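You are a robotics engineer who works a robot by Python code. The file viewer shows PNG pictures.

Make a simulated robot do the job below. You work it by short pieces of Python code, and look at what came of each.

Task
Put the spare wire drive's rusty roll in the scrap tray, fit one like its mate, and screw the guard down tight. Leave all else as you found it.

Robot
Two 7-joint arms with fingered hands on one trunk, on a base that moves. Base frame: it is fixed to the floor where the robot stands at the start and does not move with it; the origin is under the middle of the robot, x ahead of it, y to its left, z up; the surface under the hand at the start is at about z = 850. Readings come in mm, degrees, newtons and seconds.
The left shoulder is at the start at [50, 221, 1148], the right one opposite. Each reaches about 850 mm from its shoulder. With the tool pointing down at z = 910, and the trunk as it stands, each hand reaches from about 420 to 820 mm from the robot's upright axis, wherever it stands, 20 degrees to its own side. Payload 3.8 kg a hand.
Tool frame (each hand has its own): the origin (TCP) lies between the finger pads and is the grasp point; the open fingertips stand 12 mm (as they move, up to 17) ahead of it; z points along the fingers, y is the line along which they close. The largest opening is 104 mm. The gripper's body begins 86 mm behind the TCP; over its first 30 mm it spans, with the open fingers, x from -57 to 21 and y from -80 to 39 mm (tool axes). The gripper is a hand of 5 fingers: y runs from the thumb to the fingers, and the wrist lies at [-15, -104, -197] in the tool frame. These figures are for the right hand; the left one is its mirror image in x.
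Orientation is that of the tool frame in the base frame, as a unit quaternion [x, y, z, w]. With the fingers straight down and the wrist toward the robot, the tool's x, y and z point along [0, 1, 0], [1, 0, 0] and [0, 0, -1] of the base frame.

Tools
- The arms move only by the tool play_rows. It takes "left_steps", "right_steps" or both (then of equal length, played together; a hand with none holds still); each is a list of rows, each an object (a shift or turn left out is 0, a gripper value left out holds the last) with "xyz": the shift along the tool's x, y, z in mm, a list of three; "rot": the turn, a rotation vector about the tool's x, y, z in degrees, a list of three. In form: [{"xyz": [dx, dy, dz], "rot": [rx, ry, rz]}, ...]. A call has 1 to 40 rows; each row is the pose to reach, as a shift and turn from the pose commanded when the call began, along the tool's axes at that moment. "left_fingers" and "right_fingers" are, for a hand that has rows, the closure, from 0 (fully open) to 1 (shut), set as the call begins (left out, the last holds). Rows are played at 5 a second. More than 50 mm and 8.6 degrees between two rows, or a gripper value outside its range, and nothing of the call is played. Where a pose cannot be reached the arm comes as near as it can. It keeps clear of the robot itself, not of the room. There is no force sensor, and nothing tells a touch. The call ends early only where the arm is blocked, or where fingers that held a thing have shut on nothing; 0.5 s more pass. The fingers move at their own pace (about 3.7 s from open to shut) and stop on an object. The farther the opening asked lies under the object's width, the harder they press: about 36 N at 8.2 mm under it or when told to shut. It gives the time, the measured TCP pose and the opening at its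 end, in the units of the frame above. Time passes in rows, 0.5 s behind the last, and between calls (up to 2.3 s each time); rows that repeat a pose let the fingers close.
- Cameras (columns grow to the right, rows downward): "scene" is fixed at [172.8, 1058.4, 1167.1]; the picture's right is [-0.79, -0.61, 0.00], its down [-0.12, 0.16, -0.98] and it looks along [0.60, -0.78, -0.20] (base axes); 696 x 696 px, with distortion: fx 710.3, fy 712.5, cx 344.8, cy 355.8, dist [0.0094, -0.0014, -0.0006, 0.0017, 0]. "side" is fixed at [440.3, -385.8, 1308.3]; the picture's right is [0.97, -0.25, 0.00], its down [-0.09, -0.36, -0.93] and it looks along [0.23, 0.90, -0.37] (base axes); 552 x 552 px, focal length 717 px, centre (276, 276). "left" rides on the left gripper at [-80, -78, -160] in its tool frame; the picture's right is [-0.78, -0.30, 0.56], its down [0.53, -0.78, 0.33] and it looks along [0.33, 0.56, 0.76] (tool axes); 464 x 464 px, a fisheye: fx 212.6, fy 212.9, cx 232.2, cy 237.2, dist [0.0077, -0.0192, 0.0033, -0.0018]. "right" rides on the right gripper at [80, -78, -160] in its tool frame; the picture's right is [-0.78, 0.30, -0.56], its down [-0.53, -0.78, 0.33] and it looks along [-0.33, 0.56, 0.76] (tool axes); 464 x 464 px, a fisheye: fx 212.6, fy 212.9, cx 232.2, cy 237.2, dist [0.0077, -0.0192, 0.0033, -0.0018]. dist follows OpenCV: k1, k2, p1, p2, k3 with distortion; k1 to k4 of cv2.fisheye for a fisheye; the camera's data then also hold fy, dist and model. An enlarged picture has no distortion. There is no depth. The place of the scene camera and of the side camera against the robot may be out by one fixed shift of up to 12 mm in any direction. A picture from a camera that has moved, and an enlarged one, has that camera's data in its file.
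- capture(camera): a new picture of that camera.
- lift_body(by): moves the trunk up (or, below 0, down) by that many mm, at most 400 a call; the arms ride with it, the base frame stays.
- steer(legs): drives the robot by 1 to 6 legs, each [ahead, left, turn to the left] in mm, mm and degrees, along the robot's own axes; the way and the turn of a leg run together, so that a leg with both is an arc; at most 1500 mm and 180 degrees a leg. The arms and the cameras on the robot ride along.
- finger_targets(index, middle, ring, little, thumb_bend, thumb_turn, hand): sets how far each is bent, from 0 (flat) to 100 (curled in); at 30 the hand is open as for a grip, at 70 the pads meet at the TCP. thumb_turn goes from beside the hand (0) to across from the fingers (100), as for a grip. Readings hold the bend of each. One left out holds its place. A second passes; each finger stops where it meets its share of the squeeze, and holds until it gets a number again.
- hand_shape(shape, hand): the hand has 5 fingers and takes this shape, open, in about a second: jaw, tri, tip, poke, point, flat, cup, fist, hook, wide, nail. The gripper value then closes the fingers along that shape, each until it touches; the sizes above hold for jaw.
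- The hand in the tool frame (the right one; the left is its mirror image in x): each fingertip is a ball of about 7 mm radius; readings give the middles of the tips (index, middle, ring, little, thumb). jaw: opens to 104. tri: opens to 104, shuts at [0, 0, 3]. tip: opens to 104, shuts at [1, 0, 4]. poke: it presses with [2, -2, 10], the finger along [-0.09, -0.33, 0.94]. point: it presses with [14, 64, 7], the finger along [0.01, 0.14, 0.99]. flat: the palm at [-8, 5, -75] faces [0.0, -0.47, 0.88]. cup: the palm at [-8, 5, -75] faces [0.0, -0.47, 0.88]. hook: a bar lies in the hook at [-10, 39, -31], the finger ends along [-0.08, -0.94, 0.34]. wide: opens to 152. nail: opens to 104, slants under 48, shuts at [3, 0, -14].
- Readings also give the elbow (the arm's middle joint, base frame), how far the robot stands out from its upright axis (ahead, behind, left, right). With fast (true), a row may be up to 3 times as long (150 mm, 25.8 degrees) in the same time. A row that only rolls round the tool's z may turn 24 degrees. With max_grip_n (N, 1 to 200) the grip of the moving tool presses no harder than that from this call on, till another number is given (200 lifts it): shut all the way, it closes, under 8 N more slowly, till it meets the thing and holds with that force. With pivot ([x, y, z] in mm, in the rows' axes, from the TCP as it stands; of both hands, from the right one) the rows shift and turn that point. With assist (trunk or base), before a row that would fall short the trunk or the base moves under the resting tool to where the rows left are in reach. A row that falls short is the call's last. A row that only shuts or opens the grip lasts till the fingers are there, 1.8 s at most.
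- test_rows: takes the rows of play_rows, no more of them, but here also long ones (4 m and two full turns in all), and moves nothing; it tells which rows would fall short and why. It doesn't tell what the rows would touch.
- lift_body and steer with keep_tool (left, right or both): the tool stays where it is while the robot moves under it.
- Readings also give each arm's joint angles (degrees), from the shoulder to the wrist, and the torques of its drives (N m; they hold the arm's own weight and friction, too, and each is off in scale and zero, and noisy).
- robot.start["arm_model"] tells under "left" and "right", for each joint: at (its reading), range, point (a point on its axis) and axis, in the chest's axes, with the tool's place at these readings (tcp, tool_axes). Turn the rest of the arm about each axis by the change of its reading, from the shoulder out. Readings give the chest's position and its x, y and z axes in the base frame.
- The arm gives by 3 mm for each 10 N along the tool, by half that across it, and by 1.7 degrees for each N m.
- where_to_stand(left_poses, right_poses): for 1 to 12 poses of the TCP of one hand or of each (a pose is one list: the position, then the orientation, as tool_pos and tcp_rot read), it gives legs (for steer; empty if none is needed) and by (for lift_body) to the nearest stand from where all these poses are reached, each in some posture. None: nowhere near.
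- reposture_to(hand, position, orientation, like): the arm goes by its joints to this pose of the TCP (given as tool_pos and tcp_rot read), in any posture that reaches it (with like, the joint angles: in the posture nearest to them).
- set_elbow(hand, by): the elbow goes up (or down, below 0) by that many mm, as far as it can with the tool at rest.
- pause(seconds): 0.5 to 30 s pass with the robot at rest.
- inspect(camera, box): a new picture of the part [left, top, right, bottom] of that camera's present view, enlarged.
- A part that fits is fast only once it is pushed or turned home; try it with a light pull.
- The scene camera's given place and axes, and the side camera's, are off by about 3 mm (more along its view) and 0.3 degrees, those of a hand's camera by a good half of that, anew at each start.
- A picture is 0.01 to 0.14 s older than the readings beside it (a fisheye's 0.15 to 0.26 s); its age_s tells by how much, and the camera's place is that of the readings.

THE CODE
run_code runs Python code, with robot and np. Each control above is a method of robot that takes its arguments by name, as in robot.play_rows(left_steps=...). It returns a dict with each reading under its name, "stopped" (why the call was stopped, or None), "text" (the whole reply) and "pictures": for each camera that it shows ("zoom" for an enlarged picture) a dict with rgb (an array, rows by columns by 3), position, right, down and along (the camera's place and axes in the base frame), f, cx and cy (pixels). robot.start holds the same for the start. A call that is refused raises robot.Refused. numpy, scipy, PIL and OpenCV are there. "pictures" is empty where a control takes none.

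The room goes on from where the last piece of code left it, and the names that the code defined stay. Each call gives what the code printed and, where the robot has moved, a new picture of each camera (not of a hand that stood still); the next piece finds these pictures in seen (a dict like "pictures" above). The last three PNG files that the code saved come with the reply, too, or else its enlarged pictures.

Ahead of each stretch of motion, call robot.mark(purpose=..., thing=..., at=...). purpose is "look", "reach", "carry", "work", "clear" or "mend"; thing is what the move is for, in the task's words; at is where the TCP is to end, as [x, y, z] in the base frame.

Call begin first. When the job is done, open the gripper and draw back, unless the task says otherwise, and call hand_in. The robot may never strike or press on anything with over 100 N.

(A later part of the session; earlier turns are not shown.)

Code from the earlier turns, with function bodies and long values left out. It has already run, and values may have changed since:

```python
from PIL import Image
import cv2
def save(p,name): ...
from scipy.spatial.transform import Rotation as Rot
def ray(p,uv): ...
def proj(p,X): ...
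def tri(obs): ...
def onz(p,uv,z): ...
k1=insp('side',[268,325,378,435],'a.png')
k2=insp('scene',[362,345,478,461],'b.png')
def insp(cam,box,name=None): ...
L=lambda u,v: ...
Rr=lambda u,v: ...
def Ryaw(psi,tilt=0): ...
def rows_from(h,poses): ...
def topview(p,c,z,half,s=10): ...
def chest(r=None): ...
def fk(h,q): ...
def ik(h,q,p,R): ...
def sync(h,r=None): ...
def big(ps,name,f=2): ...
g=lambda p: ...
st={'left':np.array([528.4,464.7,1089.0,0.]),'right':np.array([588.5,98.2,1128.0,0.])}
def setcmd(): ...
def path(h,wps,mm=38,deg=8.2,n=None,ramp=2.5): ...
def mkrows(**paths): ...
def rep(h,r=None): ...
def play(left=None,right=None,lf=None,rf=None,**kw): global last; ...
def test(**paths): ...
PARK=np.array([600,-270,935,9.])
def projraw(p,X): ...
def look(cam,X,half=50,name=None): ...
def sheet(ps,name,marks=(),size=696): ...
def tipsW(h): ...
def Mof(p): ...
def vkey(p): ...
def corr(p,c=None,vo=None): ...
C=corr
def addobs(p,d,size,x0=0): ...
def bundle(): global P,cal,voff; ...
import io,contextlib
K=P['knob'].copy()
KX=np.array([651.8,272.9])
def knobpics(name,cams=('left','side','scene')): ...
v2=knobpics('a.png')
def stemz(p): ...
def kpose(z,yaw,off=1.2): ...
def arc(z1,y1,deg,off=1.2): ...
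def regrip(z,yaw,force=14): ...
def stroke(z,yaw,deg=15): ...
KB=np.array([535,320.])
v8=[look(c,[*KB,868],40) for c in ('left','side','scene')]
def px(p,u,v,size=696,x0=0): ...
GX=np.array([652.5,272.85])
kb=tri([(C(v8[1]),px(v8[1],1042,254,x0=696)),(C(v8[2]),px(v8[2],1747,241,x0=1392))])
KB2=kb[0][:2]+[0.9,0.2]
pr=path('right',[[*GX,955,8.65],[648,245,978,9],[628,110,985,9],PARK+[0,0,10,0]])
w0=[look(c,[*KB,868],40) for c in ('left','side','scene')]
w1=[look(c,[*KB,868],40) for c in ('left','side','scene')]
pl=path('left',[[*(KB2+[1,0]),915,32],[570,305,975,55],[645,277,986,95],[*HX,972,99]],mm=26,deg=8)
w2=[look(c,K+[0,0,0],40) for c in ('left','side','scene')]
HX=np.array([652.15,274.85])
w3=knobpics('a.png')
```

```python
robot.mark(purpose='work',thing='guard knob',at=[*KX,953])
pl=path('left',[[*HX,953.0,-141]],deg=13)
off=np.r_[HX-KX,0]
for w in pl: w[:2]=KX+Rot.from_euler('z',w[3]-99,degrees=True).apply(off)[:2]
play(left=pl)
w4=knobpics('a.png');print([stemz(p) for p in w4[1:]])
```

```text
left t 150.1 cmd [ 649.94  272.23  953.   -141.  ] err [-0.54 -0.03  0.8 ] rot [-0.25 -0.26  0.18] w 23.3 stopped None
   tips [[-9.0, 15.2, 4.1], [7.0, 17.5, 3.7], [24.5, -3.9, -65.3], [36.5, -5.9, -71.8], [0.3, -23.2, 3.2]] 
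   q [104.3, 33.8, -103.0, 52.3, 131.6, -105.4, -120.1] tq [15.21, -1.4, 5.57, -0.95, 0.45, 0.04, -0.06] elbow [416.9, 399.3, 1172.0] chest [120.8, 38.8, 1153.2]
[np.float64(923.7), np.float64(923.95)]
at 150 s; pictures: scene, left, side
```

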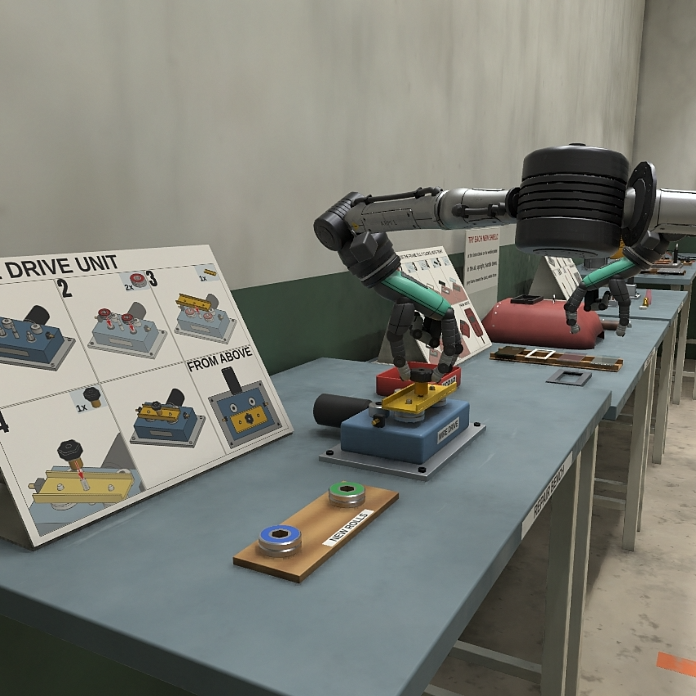

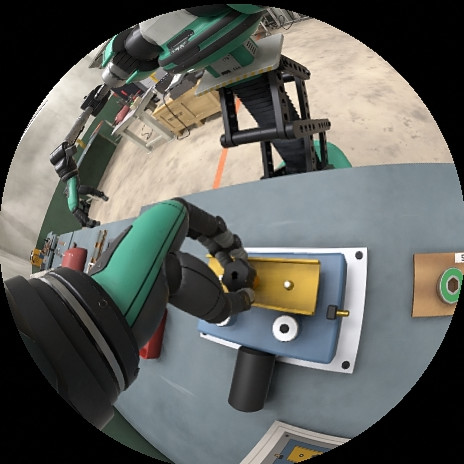

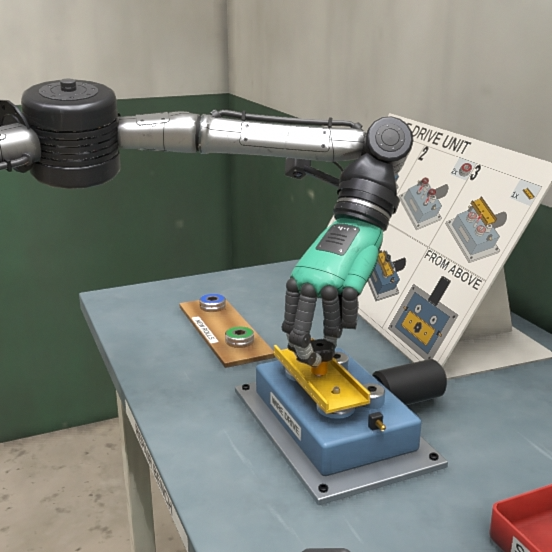

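View /workdir/runs/start0/a.png

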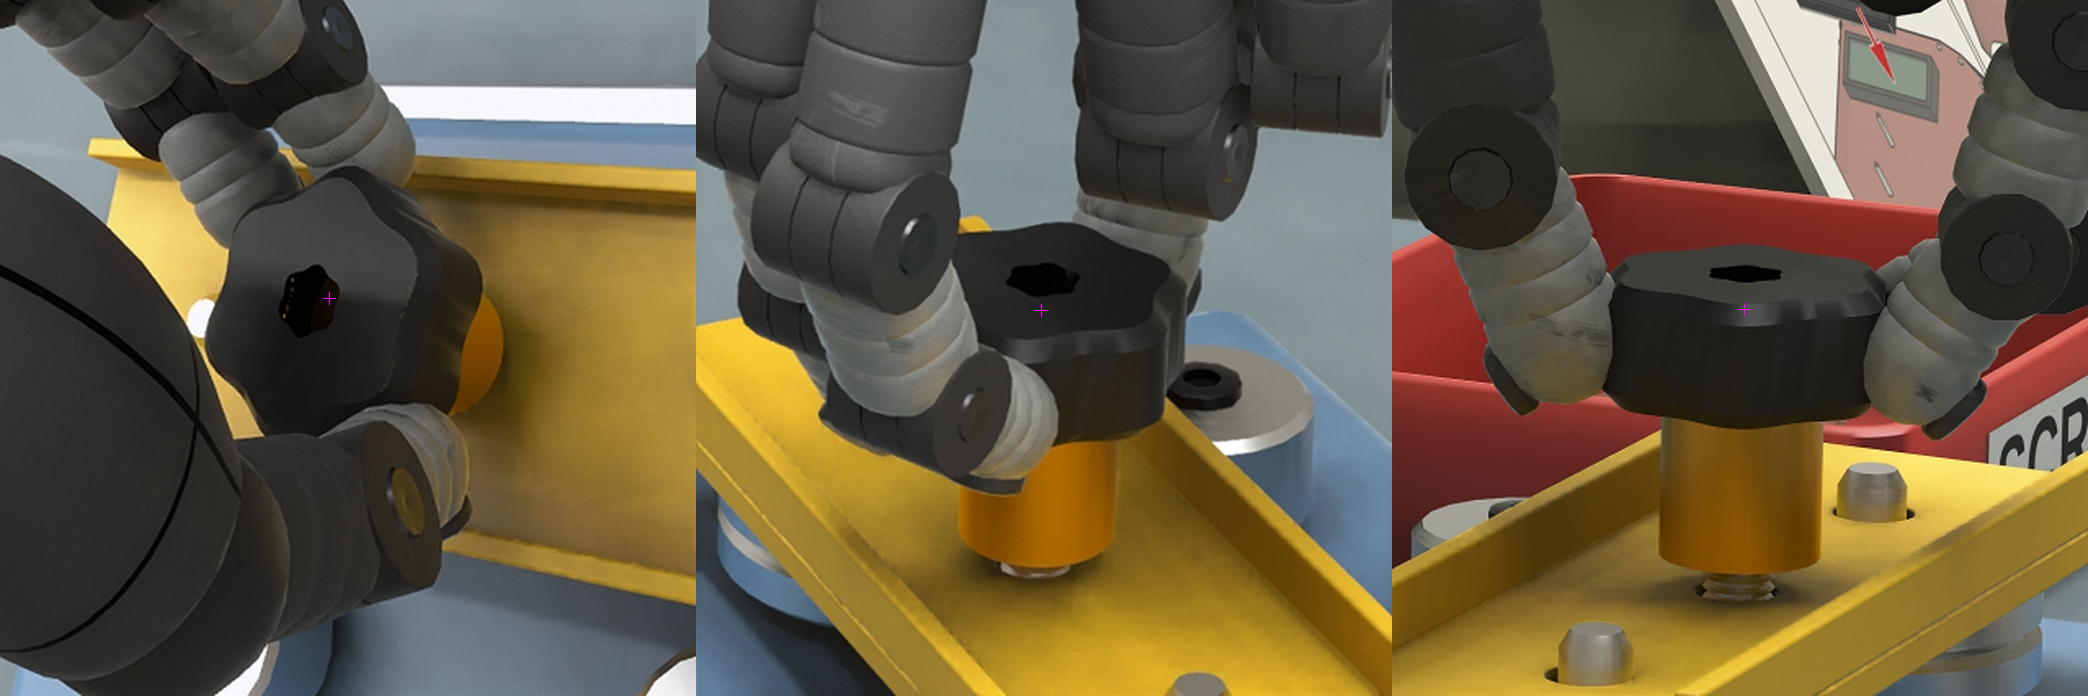

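```python
zs=923.8
for i in range(4):
    with contextlib.redirect_stdout(io.StringIO()):
        regrip(zs+30.8,99)
    stroke(zs+29.6,-141)
    w5=knobpics('a.png');zz=[stemz(p) for p in w5[1:]];print(i,zz)
    d=zs-(zz[0]+0.1);zs=zz[0]+0.1
    if not 0.55<d<1.15: break
```

```text
left t 161.6 cmd [ 651.8  272.9  953.4 -141. ] err [0.7 0.2 0.6] rot [-0.31 -0.11  0.07] w 25.8 stopped None
   tips [[-7.7, 20.4, 4.6], [8.8, 20.1, 3.9], [24.5, -5.0, -65.1], [37.2, -5.0, -70.1], [-0.2, -20.2, 3.4]] 
   q [103.5, 33.0, -101.7, 50.6, 130.6, -106.3, -120.5] tq [16.94, -1.54, 6.47, -0.47, 0.95, -0.68, 0.14] elbow [418.8, 396.1, 1166.5] chest [120.2, 40.3, 1154.0]
0 [np.float64(923.2), np.float64(923.05)]
at 162 s; pictures: scene, left, side
```

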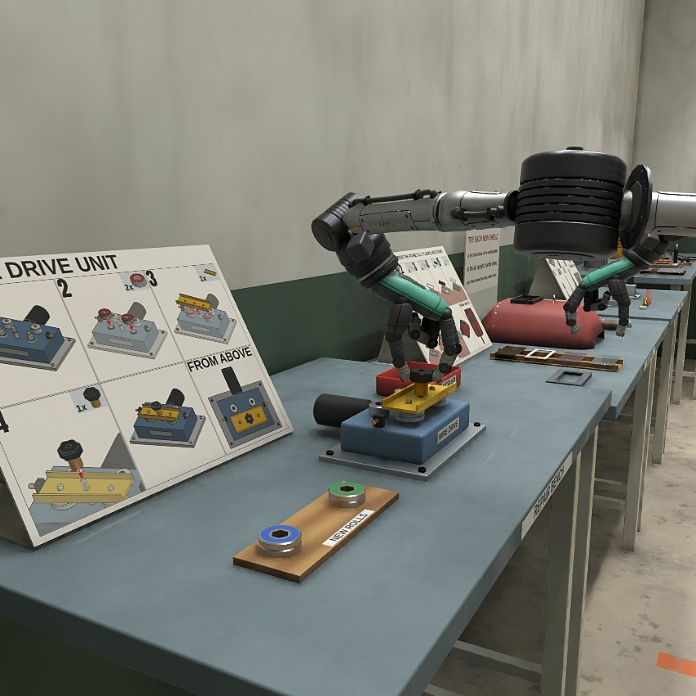

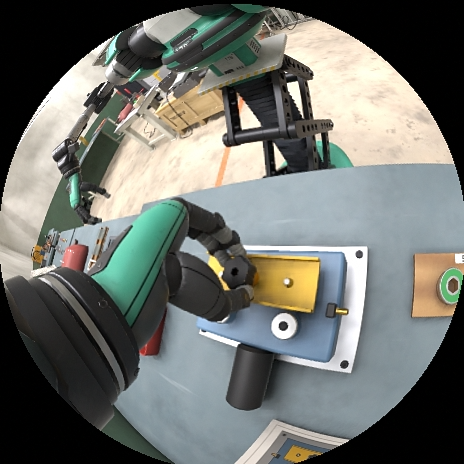

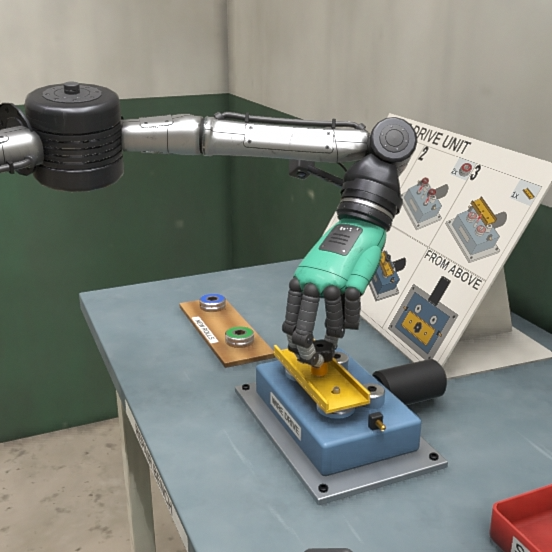

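View /workdir/runs/start0/a.png

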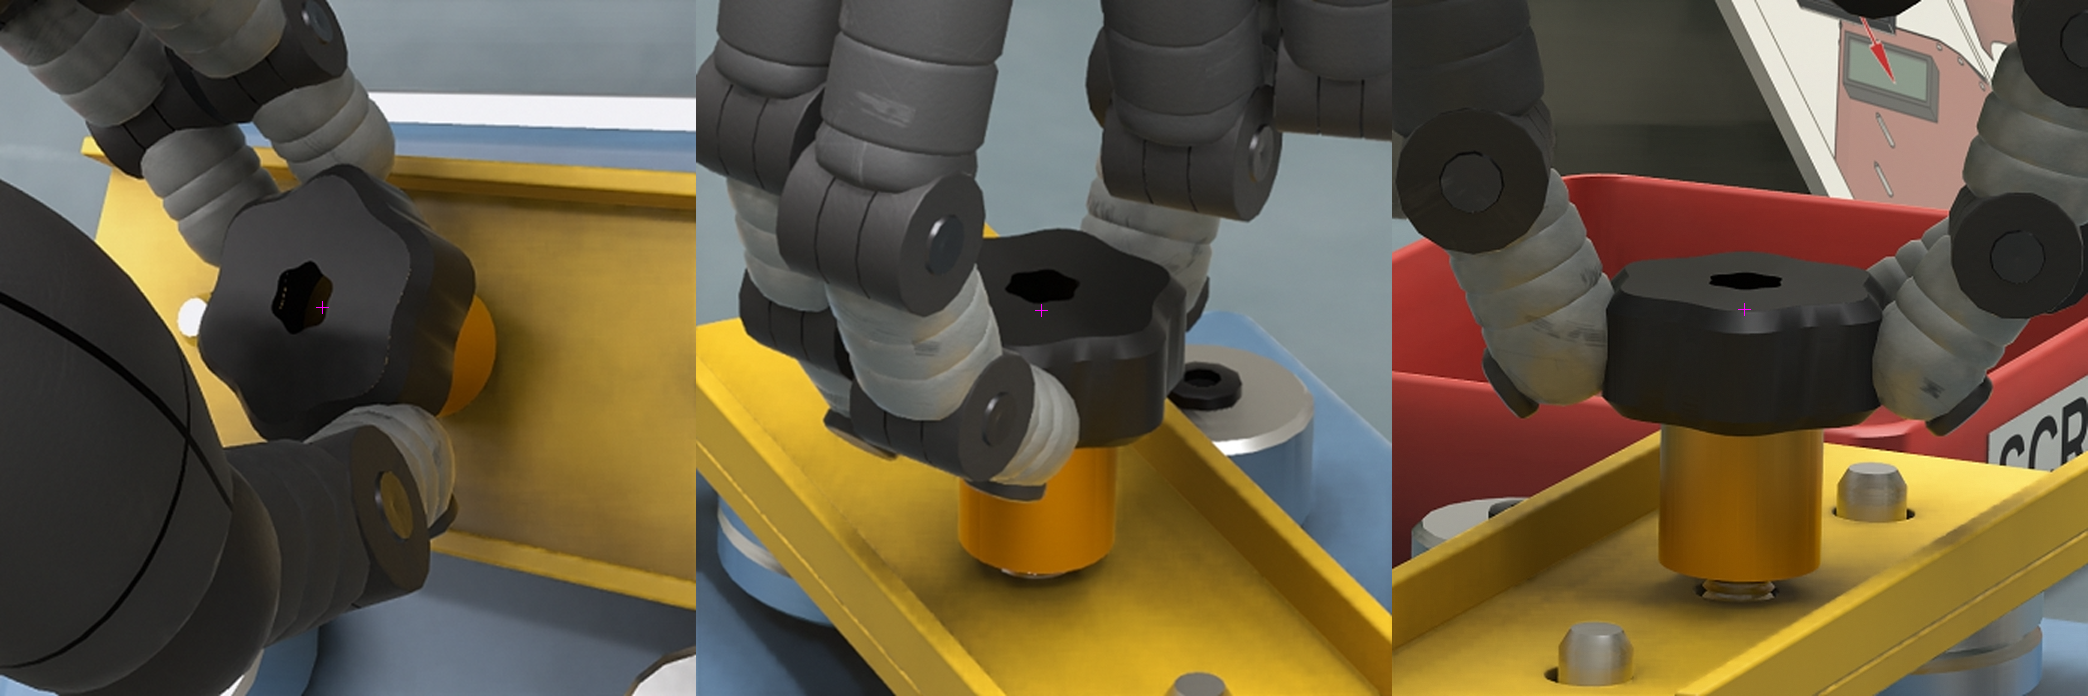

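```python
zs=922.97;W=[w4,w5]
for i in range(3):
    with contextlib.redirect_stdout(io.StringIO()):
        regrip(zs+30.8,99)
    stroke(zs+29.8,-141)
    w5=knobpics('a.png');W.append(w5);zz=[stemz(p) for p in w5[1:]];zs-=0.83;print(i,zz,zs)
    if min(abs(np.array(zz)-zs))>0.4: break
```

```text
left t 172.7 cmd [ 651.8   272.9   952.77 -141.  ] err [-1.2   0.4  -0.57] rot [-0.45 -0.42 -0.03] w 24.9 stopped None
   tips [[-8.1, 19.4, 2.9], [8.2, 19.4, 4.5], [25.5, -4.4, -66.0], [37.0, -4.6, -70.8], [-0.3, -19.9, 3.2]] 
   q [103.5, 33.2, -101.9, 50.9, 130.7, -106.0, -120.8] tq [16.63, -1.94, 6.81, -0.79, 0.66, 0.51, -0.09] elbow [420.1, 395.8, 1168.2] chest [120.0, 39.4, 1153.8]
0 [np.float64(921.9), np.float64(922.2)] 922.14
left t 183.5 cmd [ 651.8   272.9   951.94 -141.  ] err [ 1.6  -0.4  -0.44] rot [-0.62  0.04  0.33] w 24.3 stopped None
   tips [[-9.8, 19.2, 4.3], [9.2, 19.3, 4.1], [24.3, -3.2, -64.8], [37.1, -6.2, -71.9], [-0.8, -21.4, 2.7]] 
   q [103.8, 32.8, -103.2, 50.3, 131.9, -105.8, -121.1] tq [17.34, -1.31, 5.74, -1.01, 0.43, -0.27, 0.08] elbow [419.7, 396.5, 1167.5] chest [120.0, 39.5, 1154.2]
1 [np.float64(921.15), np.float64(921.35)] 921.31
left t 194.2 cmd [ 651.8   272.9   951.11 -141.  ] err [-0.5   0.    0.19] rot [-0.41 -0.06  0.18] w 23.1 stopped None
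   tips [[-9.6, 19.2, 3.7], [9.3, 18.8, 3.9], [26.1, -4.4, -65.7], [37.0, -5.5, -70.9], [0.0, -20.3, 3.5]] 
   q [104.5, 32.9, -104.2, 50.9, 132.4, -105.4, -121.1] tq [17.75, -1.46, 7.1, -1.43, 0.59, 0.03, -0.04] elbow [418.5, 393.2, 1173.1] chest [120.1, 39.9, 1152.8]
2 [np.float64(920.3), np.float64(920.5)] 920.4799999999999
at 194 s; pictures: scene, side
```

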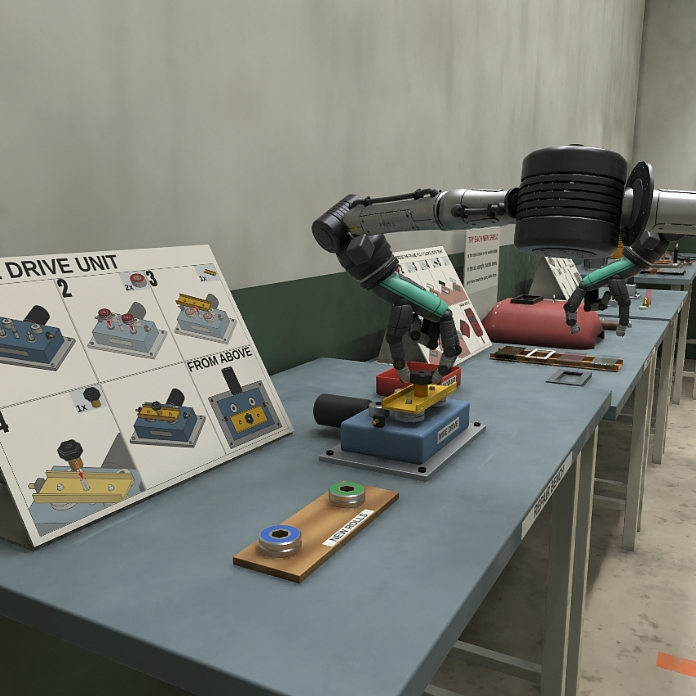

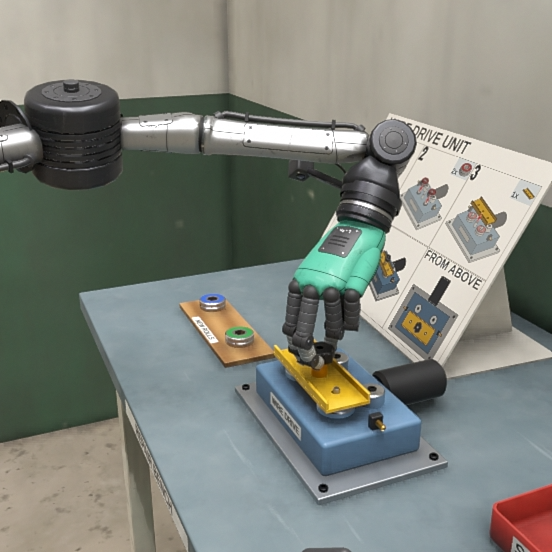

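View /workdir/runs/start0/a.png

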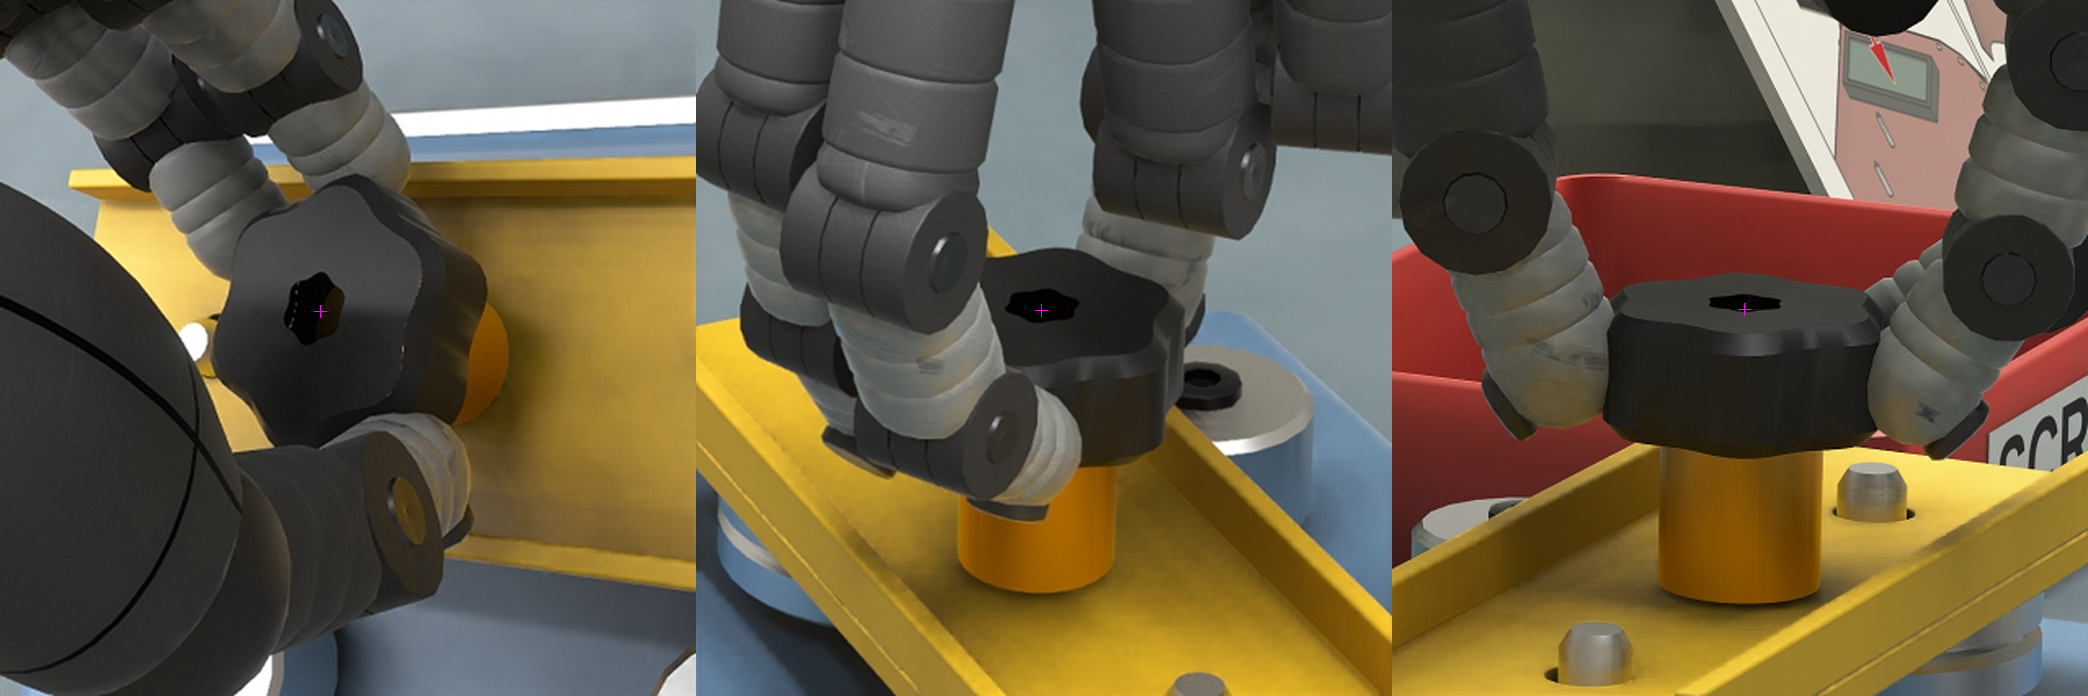

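```python
def hole(p,z):
    im=topview(p,K,z,7,20).astype(float).mean(2)
    im=cv2.GaussianBlur(im,(0,0),3)
    yy,xx=np.mgrid[:280,:280];rr=np.hypot(xx-139.5,yy-139.5)
    lo=np.median(im[rr<40]);hi=np.median(im[(rr>110)&(rr<135)])
    m=(im<(lo+hi)/2).astype(np.uint8);n,lab=cv2.connectedComponents(m);m=lab==lab[140,140]
    x=-(yy[m]-139.5)/20;y=-(xx[m]-139.5)/20;c=np.array([x.mean(),y.mean()])
    zc=(x-c[0])+1j*(y-c[1]);ang=np.degrees(np.angle((zc**6).sum()))/6%60
    o=C(p)['position'];d=K[:2]-o[:2];dz=(c@d/np.linalg.norm(d))*(o[2]-z)/np.linalg.norm(d)
    return round(z+dz,2),round(ang,1),round(m.sum()/400,1)
for nm,v,z in [('start',v2,952.1),('w4',W[0],956.2),('w5',W[1],955.3),('w6',W[2],954.5),('w7',W[3],953.7),('now',W[4],952.9)]:
    print(nm,hole(v[1],z),hole(v[2],z))
print('k',hole(k1,952.1),hole(k2,952.1))
```

```text
start (np.float64(951.86), np.float64(11.8), np.float64(51.3)) (np.float64(952.0), np.float64(13.3), np.float64(50.7))
w4 (np.float64(956.01), np.float64(59.3), np.float64(50.6)) (np.float64(956.14), np.float64(0.5), np.float64(50.7))
w5 (np.float64(955.19), np.float64(59.9), np.float64(50.7)) (np.float64(955.32), np.float64(59.6), np.float64(50.6))
w6 (np.float64(954.37), np.float64(0.8), np.float64(50.8)) (np.float64(954.49), np.float64(0.9), np.float64(50.5))
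w7 (np.float64(953.53), np.float64(0.6), np.float64(50.9)) (np.float64(953.66), np.float64(0.6), np.float64(50.4))
now (np.float64(952.71), np.float64(0.9), np.float64(50.9)) (np.float64(952.83), np.float64(1.6), np.float64(50.7))
k (np.float64(951.9), np.float64(9.0), np.float64(48.5)) (np.float64(952.03), np.float64(9.3), np.float64(49.6))
at 194 s; pictures: none, as the robot has not moved
```

```python
regrip(951.0,103)
stroke(950.5,-72)
play(left=path('left',[[*KX,950.2,-135]],deg=7),lf=1.0,max_grip_n=40)
x1=knobpics('a.png');print(hole(x1[1],952.1),hole(x1[2],952.1))
test(left=path('left',[[*KX,950.1,-175]],deg=6))
```

```text
left t 195.9 cmd [ 651.8   272.9   951.11 -141.  ] err [ 0.3  -0.7   0.29] rot [-0.05 -0.1   0.07] w 44.1 stopped None
   tips [[-8.6, 30.1, 4.0], [9.0, 29.9, 5.3], [24.9, -5.6, -55.6], [37.2, -7.1, -63.0], [-0.4, -31.1, 2.8]] 
   q [104.5, 32.7, -104.2, 50.6, 132.2, -105.6, -121.0] tq [16.96, -0.63, 6.1, -0.65, 0.61, -0.38, 0.06] elbow [423.0, 392.2, 1168.0] chest [120.4, 39.2, 1152.7]
left t 199.2 cmd [651.8 272.9 951.  103. ] err [ 0.1 -0.4  0. ] rot [0.09 0.24 0.33] w 44.1 stopped None
   tips [[-8.6, 30.1, 4.0], [9.0, 29.9, 5.3], [25.1, -7.1, -55.8], [36.4, -7.5, -62.0], [-0.4, -31.1, 2.8]] 
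   q [115.8, 29.1, -116.0, 81.0, 89.7, -108.4, 148.5] tq [15.35, -1.08, 6.83, -1.94, -0.31, -0.66, 0.04] elbow [420.9, 378.8, 1216.7] chest [120.2, 39.1, 1152.6]
left t 200.7 cmd [651.8 272.9 951.  103. ] err [0.8 0.4 0.1] rot [ 0.18  0.48 -0.03] w 24.0 stopped None
   tips [[-9.3, 17.1, 4.6], [8.5, 18.1, 4.1], [24.8, -7.0, -60.3], [35.9, -7.6, -67.4], [-0.4, -22.3, 2.9]] 
   q [115.8, 29.1, -116.1, 81.0, 89.6, -108.3, 148.3] tq [15.86, -1.52, 7.44, -1.53, -0.21, -0.51, 0.04] elbow [420.5, 379.7, 1218.6] chest [120.5, 39.5, 1152.6]
left t 203.9 cmd [651.8 272.9 950.5 -72. ] err [-0.5 -0.1 -0.6] rot [ 0.05 -0.34 -0.28] w 24.1 stopped None
   tips [[-8.6, 18.1, 4.3], [8.5, 18.1, 4.1], [24.7, -5.3, -64.9], [37.4, -5.5, -69.9], [-0.4, -22.3, 2.9]] 
   q [111.8, 59.7, -108.7, 88.4, 126.7, -59.0, -55.3] tq [14.36, -1.43, 9.69, -2.0, 0.16, 0.56, -0.03] elbow [329.8, 499.7, 1181.6] chest [121.1, 38.1, 1154.5]
left t 206.5 cmd [ 651.8  272.9  950.2 -135. ] err [-1.2  0.9 -0.8] rot [-0.11  0.04 -0.28] w 17.1 stopped None
   tips [[-12.5, 15.9, 4.3], [12.3, 17.9, 4.0], [25.0, -4.7, -66.6], [37.4, -5.5, -69.9], [-2.2, -18.7, 1.0]] 
   q [105.0, 35.0, -104.8, 53.1, 134.0, -102.4, -116.1] tq [16.56, -2.43, 7.5, -0.12, 1.11, 0.54, -0.11] elbow [416.0, 404.4, 1169.4] chest [121.6, 40.5, 1152.8]
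(np.float64(951.51), np.float64(53.5), np.float64(87.7)) (np.float64(952.03), np.float64(11.1), np.float64(50.8))
every row is in reach
left fingertips at the last pose, as now bent (base frame): [[636.0, 284.0, 946.0], [635.0, 260.0, 946.0], [659.0, 249.0, 1016.0], [661.0, 237.0, 1020.0], [671.0, 277.0, 948.0]]
at 206 s; pictures: scene, left, side
```

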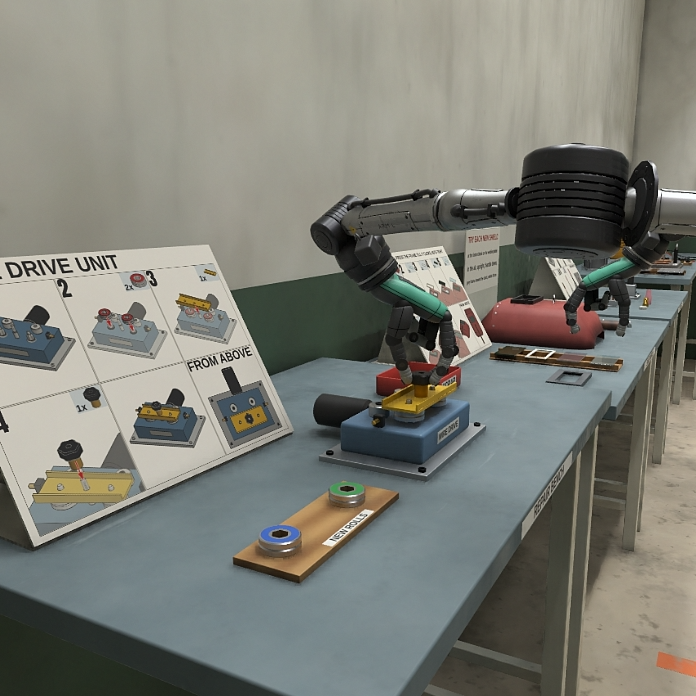

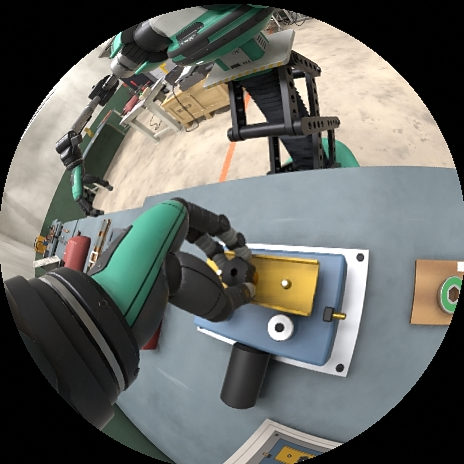

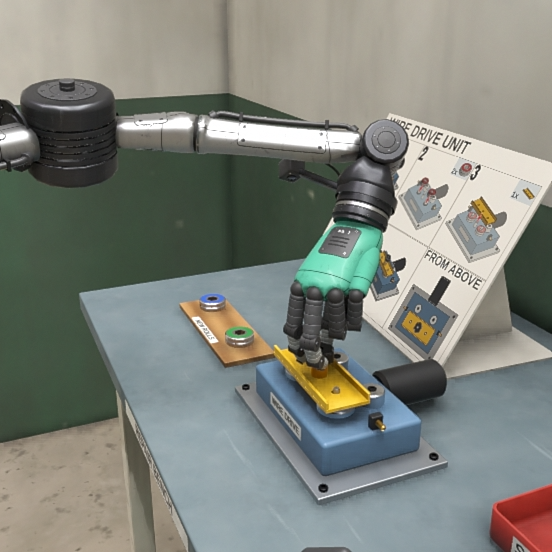

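View /workdir/runs/start0/a.png

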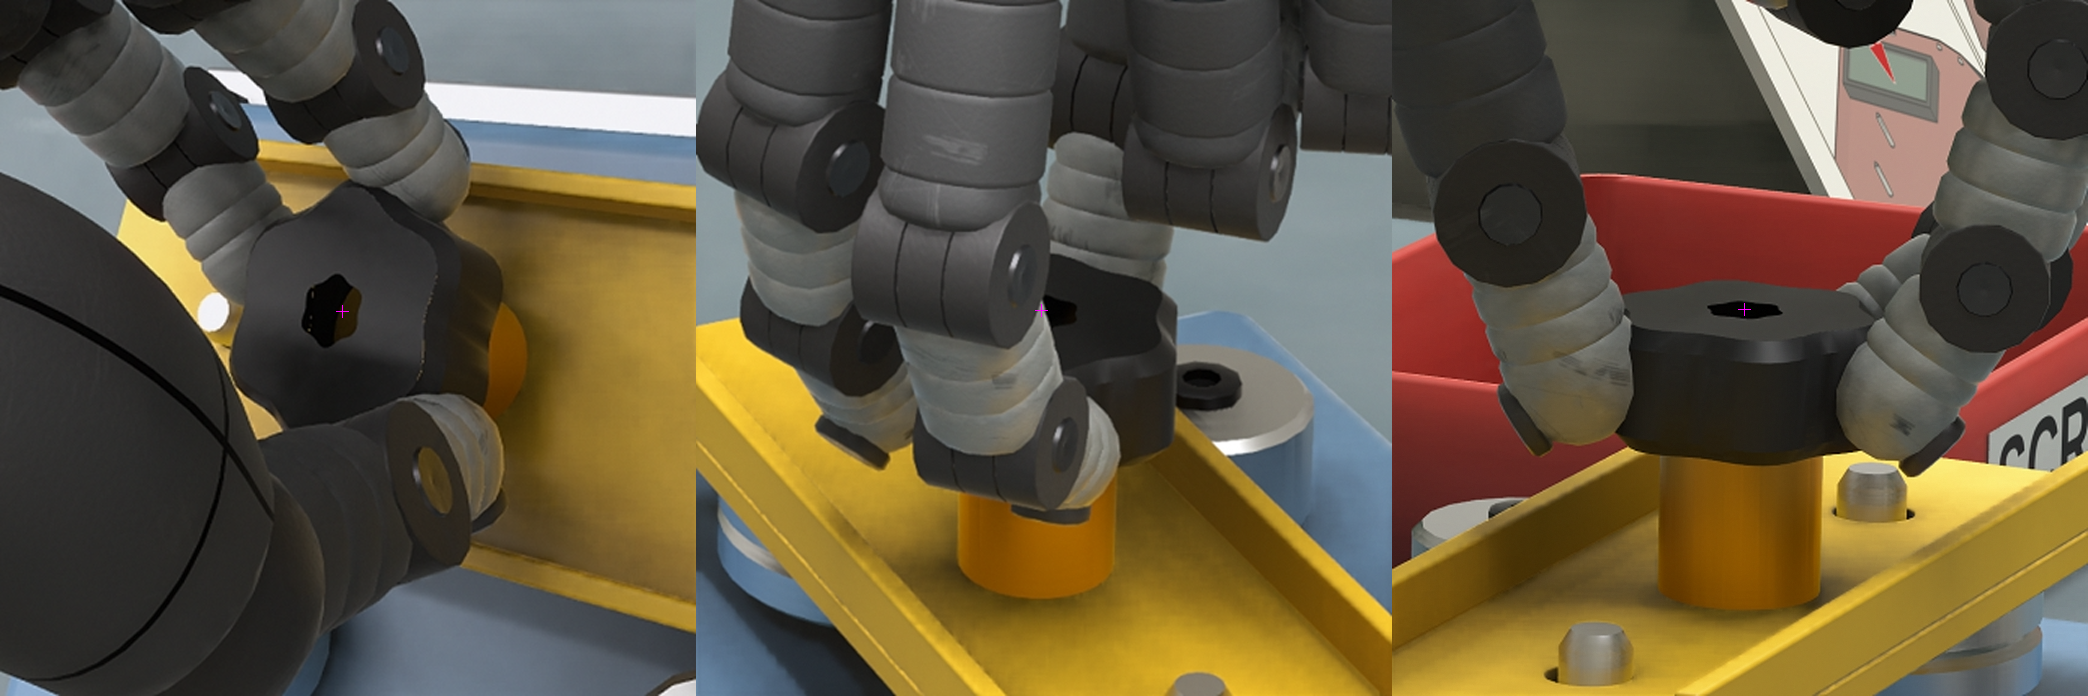

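```python
play(left=path('left',[[*KX,950.1,-160]],deg=5))
x2=knobpics('a.png');print(hole(x2[1],952.1),hole(x2[2],952.1))
```

```text
left t 208.1 cmd [ 651.8  272.9  950.1 -160. ] err [ 0.2  2.5 -0.2] rot [-0.13 -0.19  0.2 ] w 16.8 stopped None
   tips [[-11.0, 15.2, 4.2], [11.4, 18.6, 4.2], [25.0, -4.7, -66.6], [37.4, -5.5, -69.9], [1.2, -19.0, 2.0]] 
   q [103.9, 26.9, -104.3, 45.4, 125.6, -114.2, -138.3] tq [18.42, -3.48, 6.7, 0.16, 1.41, -0.02, -0.13] elbow [433.1, 366.0, 1165.9] chest [121.7, 41.0, 1152.8]
(np.float64(951.79), np.float64(42.9), np.float64(50.8)) (np.float64(951.93), np.float64(43.6), np.float64(50.7))
at 208 s; pictures: scene, left, side
```

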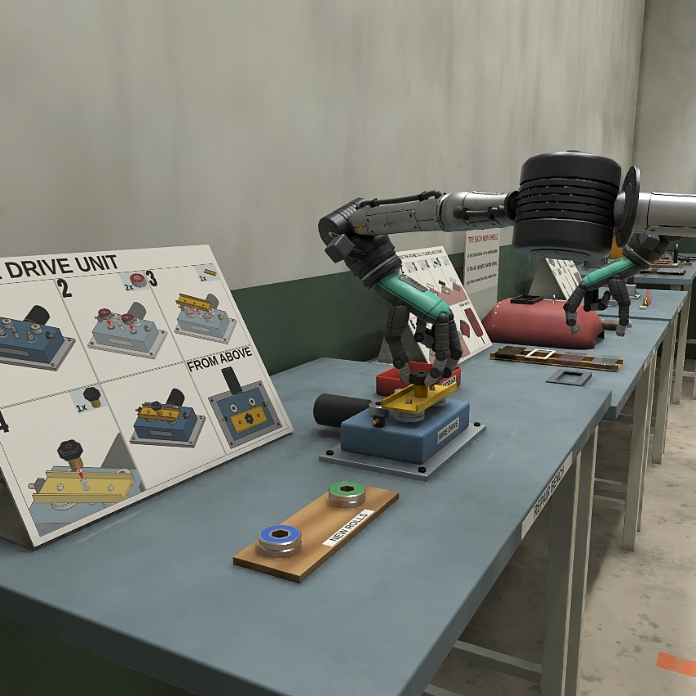

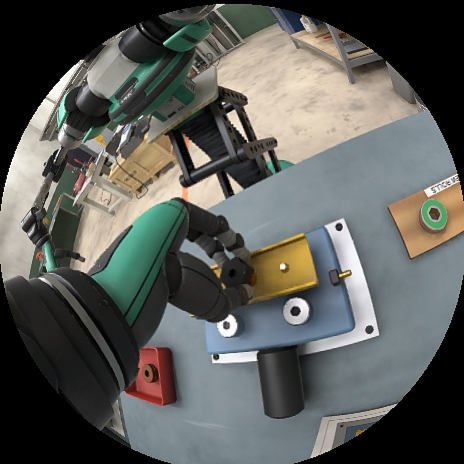

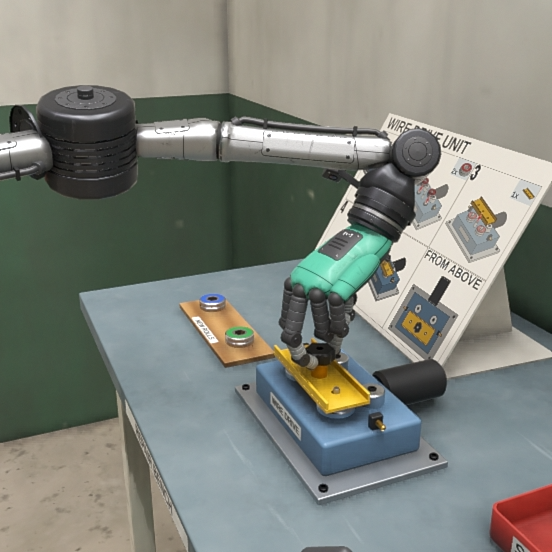

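View /workdir/runs/start0/a.png

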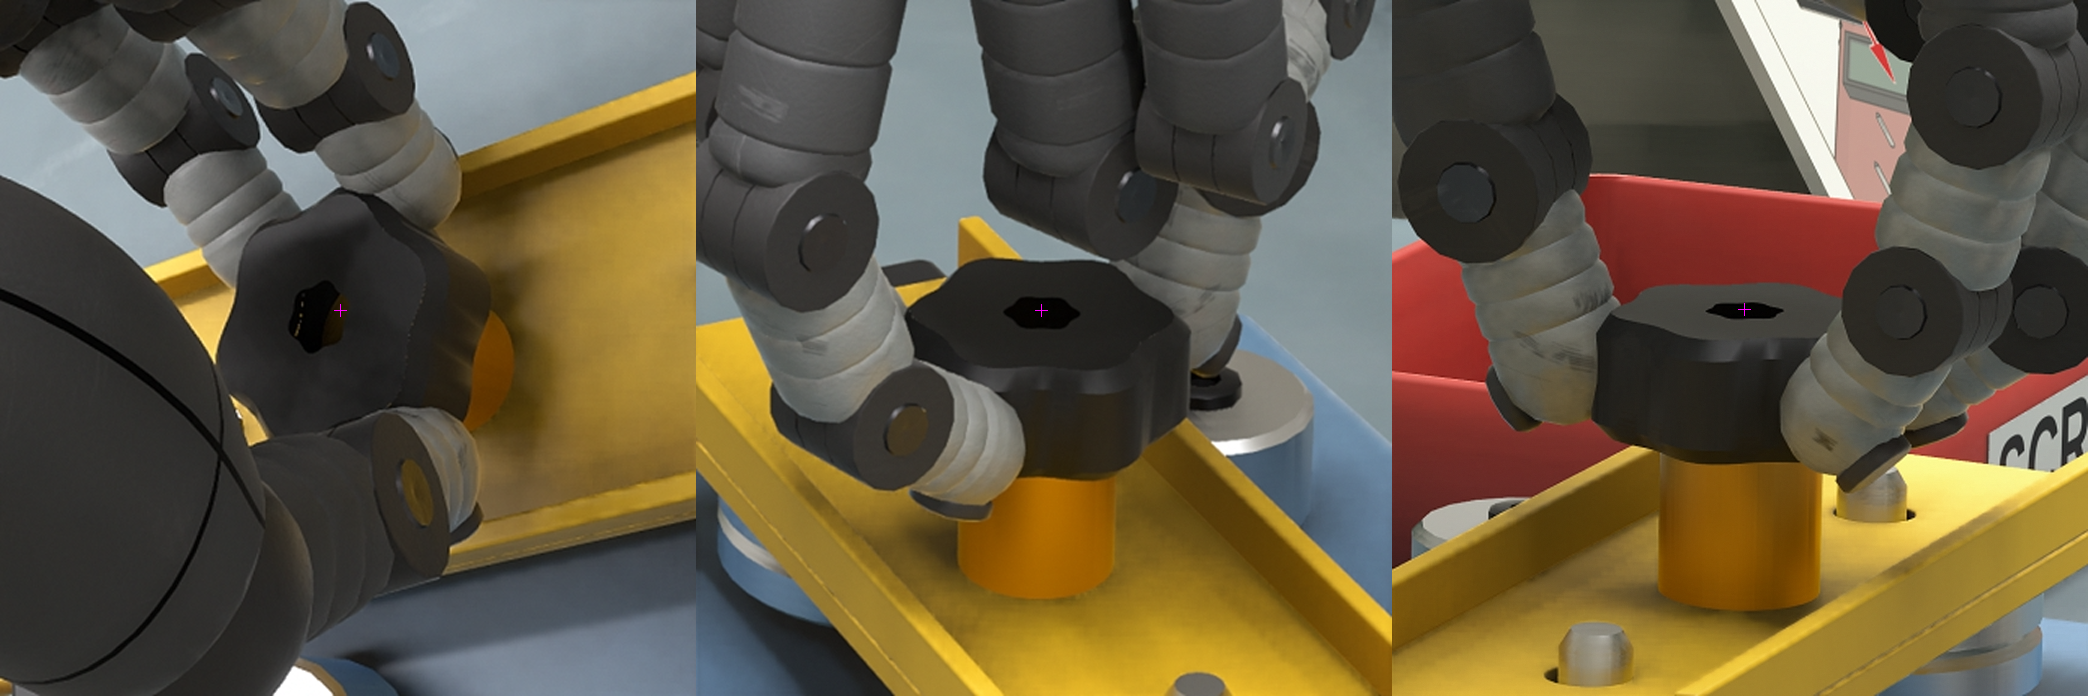

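```python
regrip(950.3,-47,force=40)
x3=knobpics('b.png');print(hole(x3[1],952.1),hole(x3[2],952.1))
robot.mark(purpose='work',thing='guard knob',at=[*KX,950.1])
play(left=path('left',[[*KX,950.1,-82]],deg=5))
x4=knobpics('a.png');print(hole(x4[1],952.1),hole(x4[2],952.1))
def tv(vs,name):
    ims=[topview(v[0],K,952,22,11) for v in vs]
    Image.fromarray((255*(np.hstack(ims)/255.)**0.55).astype(np.uint8)).save(name)
tv([x1,x2,x3,x4],'b.png')
```

```text
left t 209.8 cmd [ 651.8  272.9  950.1 -160. ] err [ 0.4 -0.5 -1.8] rot [0.   0.   0.04] w 46.2 stopped None
   tips [[-8.9, 30.1, 3.8], [8.9, 29.8, 4.3], [24.3, -5.8, -55.7], [35.8, -7.8, -63.3], [0.0, -31.1, 2.5]] 
   q [103.8, 26.5, -104.2, 45.0, 125.5, -114.3, -138.3] tq [17.48, -0.46, 5.46, -0.68, 0.51, -0.55, 0.11] elbow [432.4, 366.9, 1167.9] chest [121.8, 40.1, 1152.8]
left t 212.0 cmd [651.8 272.9 950.3 -47. ] err [ 0.5 -0.7 -1.7] rot [-0.04  0.11 -0.18] w 46.5 stopped None
   tips [[-8.9, 30.1, 3.8], [8.9, 29.8, 4.3], [25.5, -6.7, -54.8], [37.4, -8.6, -62.2], [0.0, -31.1, 2.5]] 
   q [119.9, 64.3, -117.1, 100.2, 110.0, -45.9, -19.7] tq [11.83, -3.35, 8.48, -0.54, 0.13, 0.73, 0.09] elbow [303.2, 509.5, 1189.2] chest [119.7, 40.2, 1153.9]
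left t 213.7 cmd [651.8 272.9 950.3 -47. ] err [ 0.2  1.5 -1.7] rot [-0.04  0.11 -0.08] w 22.0 stopped None
   tips [[-10.6, 18.2, 4.3], [12.7, 16.1, 2.7], [24.5, -7.1, -60.2], [35.8, -6.6, -65.9], [-0.6, -20.1, 2.6]] 
   q [119.8, 64.5, -117.1, 100.2, 110.0, -46.0, -19.7] tq [13.31, -3.25, 9.46, -0.81, 0.21, 1.08, 0.05] elbow [304.2, 512.3, 1193.3] chest [119.5, 40.2, 1153.9]
(np.float64(951.81), np.float64(40.5), np.float64(50.4)) (np.float64(952.5), np.float64(27.9), np.float64(103.1))
left t 216.0 cmd [651.8 272.9 950.1 -82. ] err [ 5.8  0.4 -1.3] rot [-0.16 -0.93  0.38] w 19.7 stopped None
   tips [[-6.4, 19.4, 3.2], [8.2, 15.6, 3.1], [25.3, -3.8, -64.9], [37.0, -5.5, -70.3], [3.1, -19.5, 1.8]] 
   q [110.3, 56.6, -107.3, 82.5, 131.3, -65.0, -66.9] tq [11.91, -3.02, 7.43, 2.98, 1.87, -1.97, 0.38] elbow [341.3, 488.4, 1182.9] chest [121.3, 40.0, 1154.2]
(np.float64(951.73), np.float64(12.5), np.float64(48.6)) (np.float64(951.85), np.float64(11.1), np.float64(51.0))
at 216 s; pictures: scene, left, side, b.png
```

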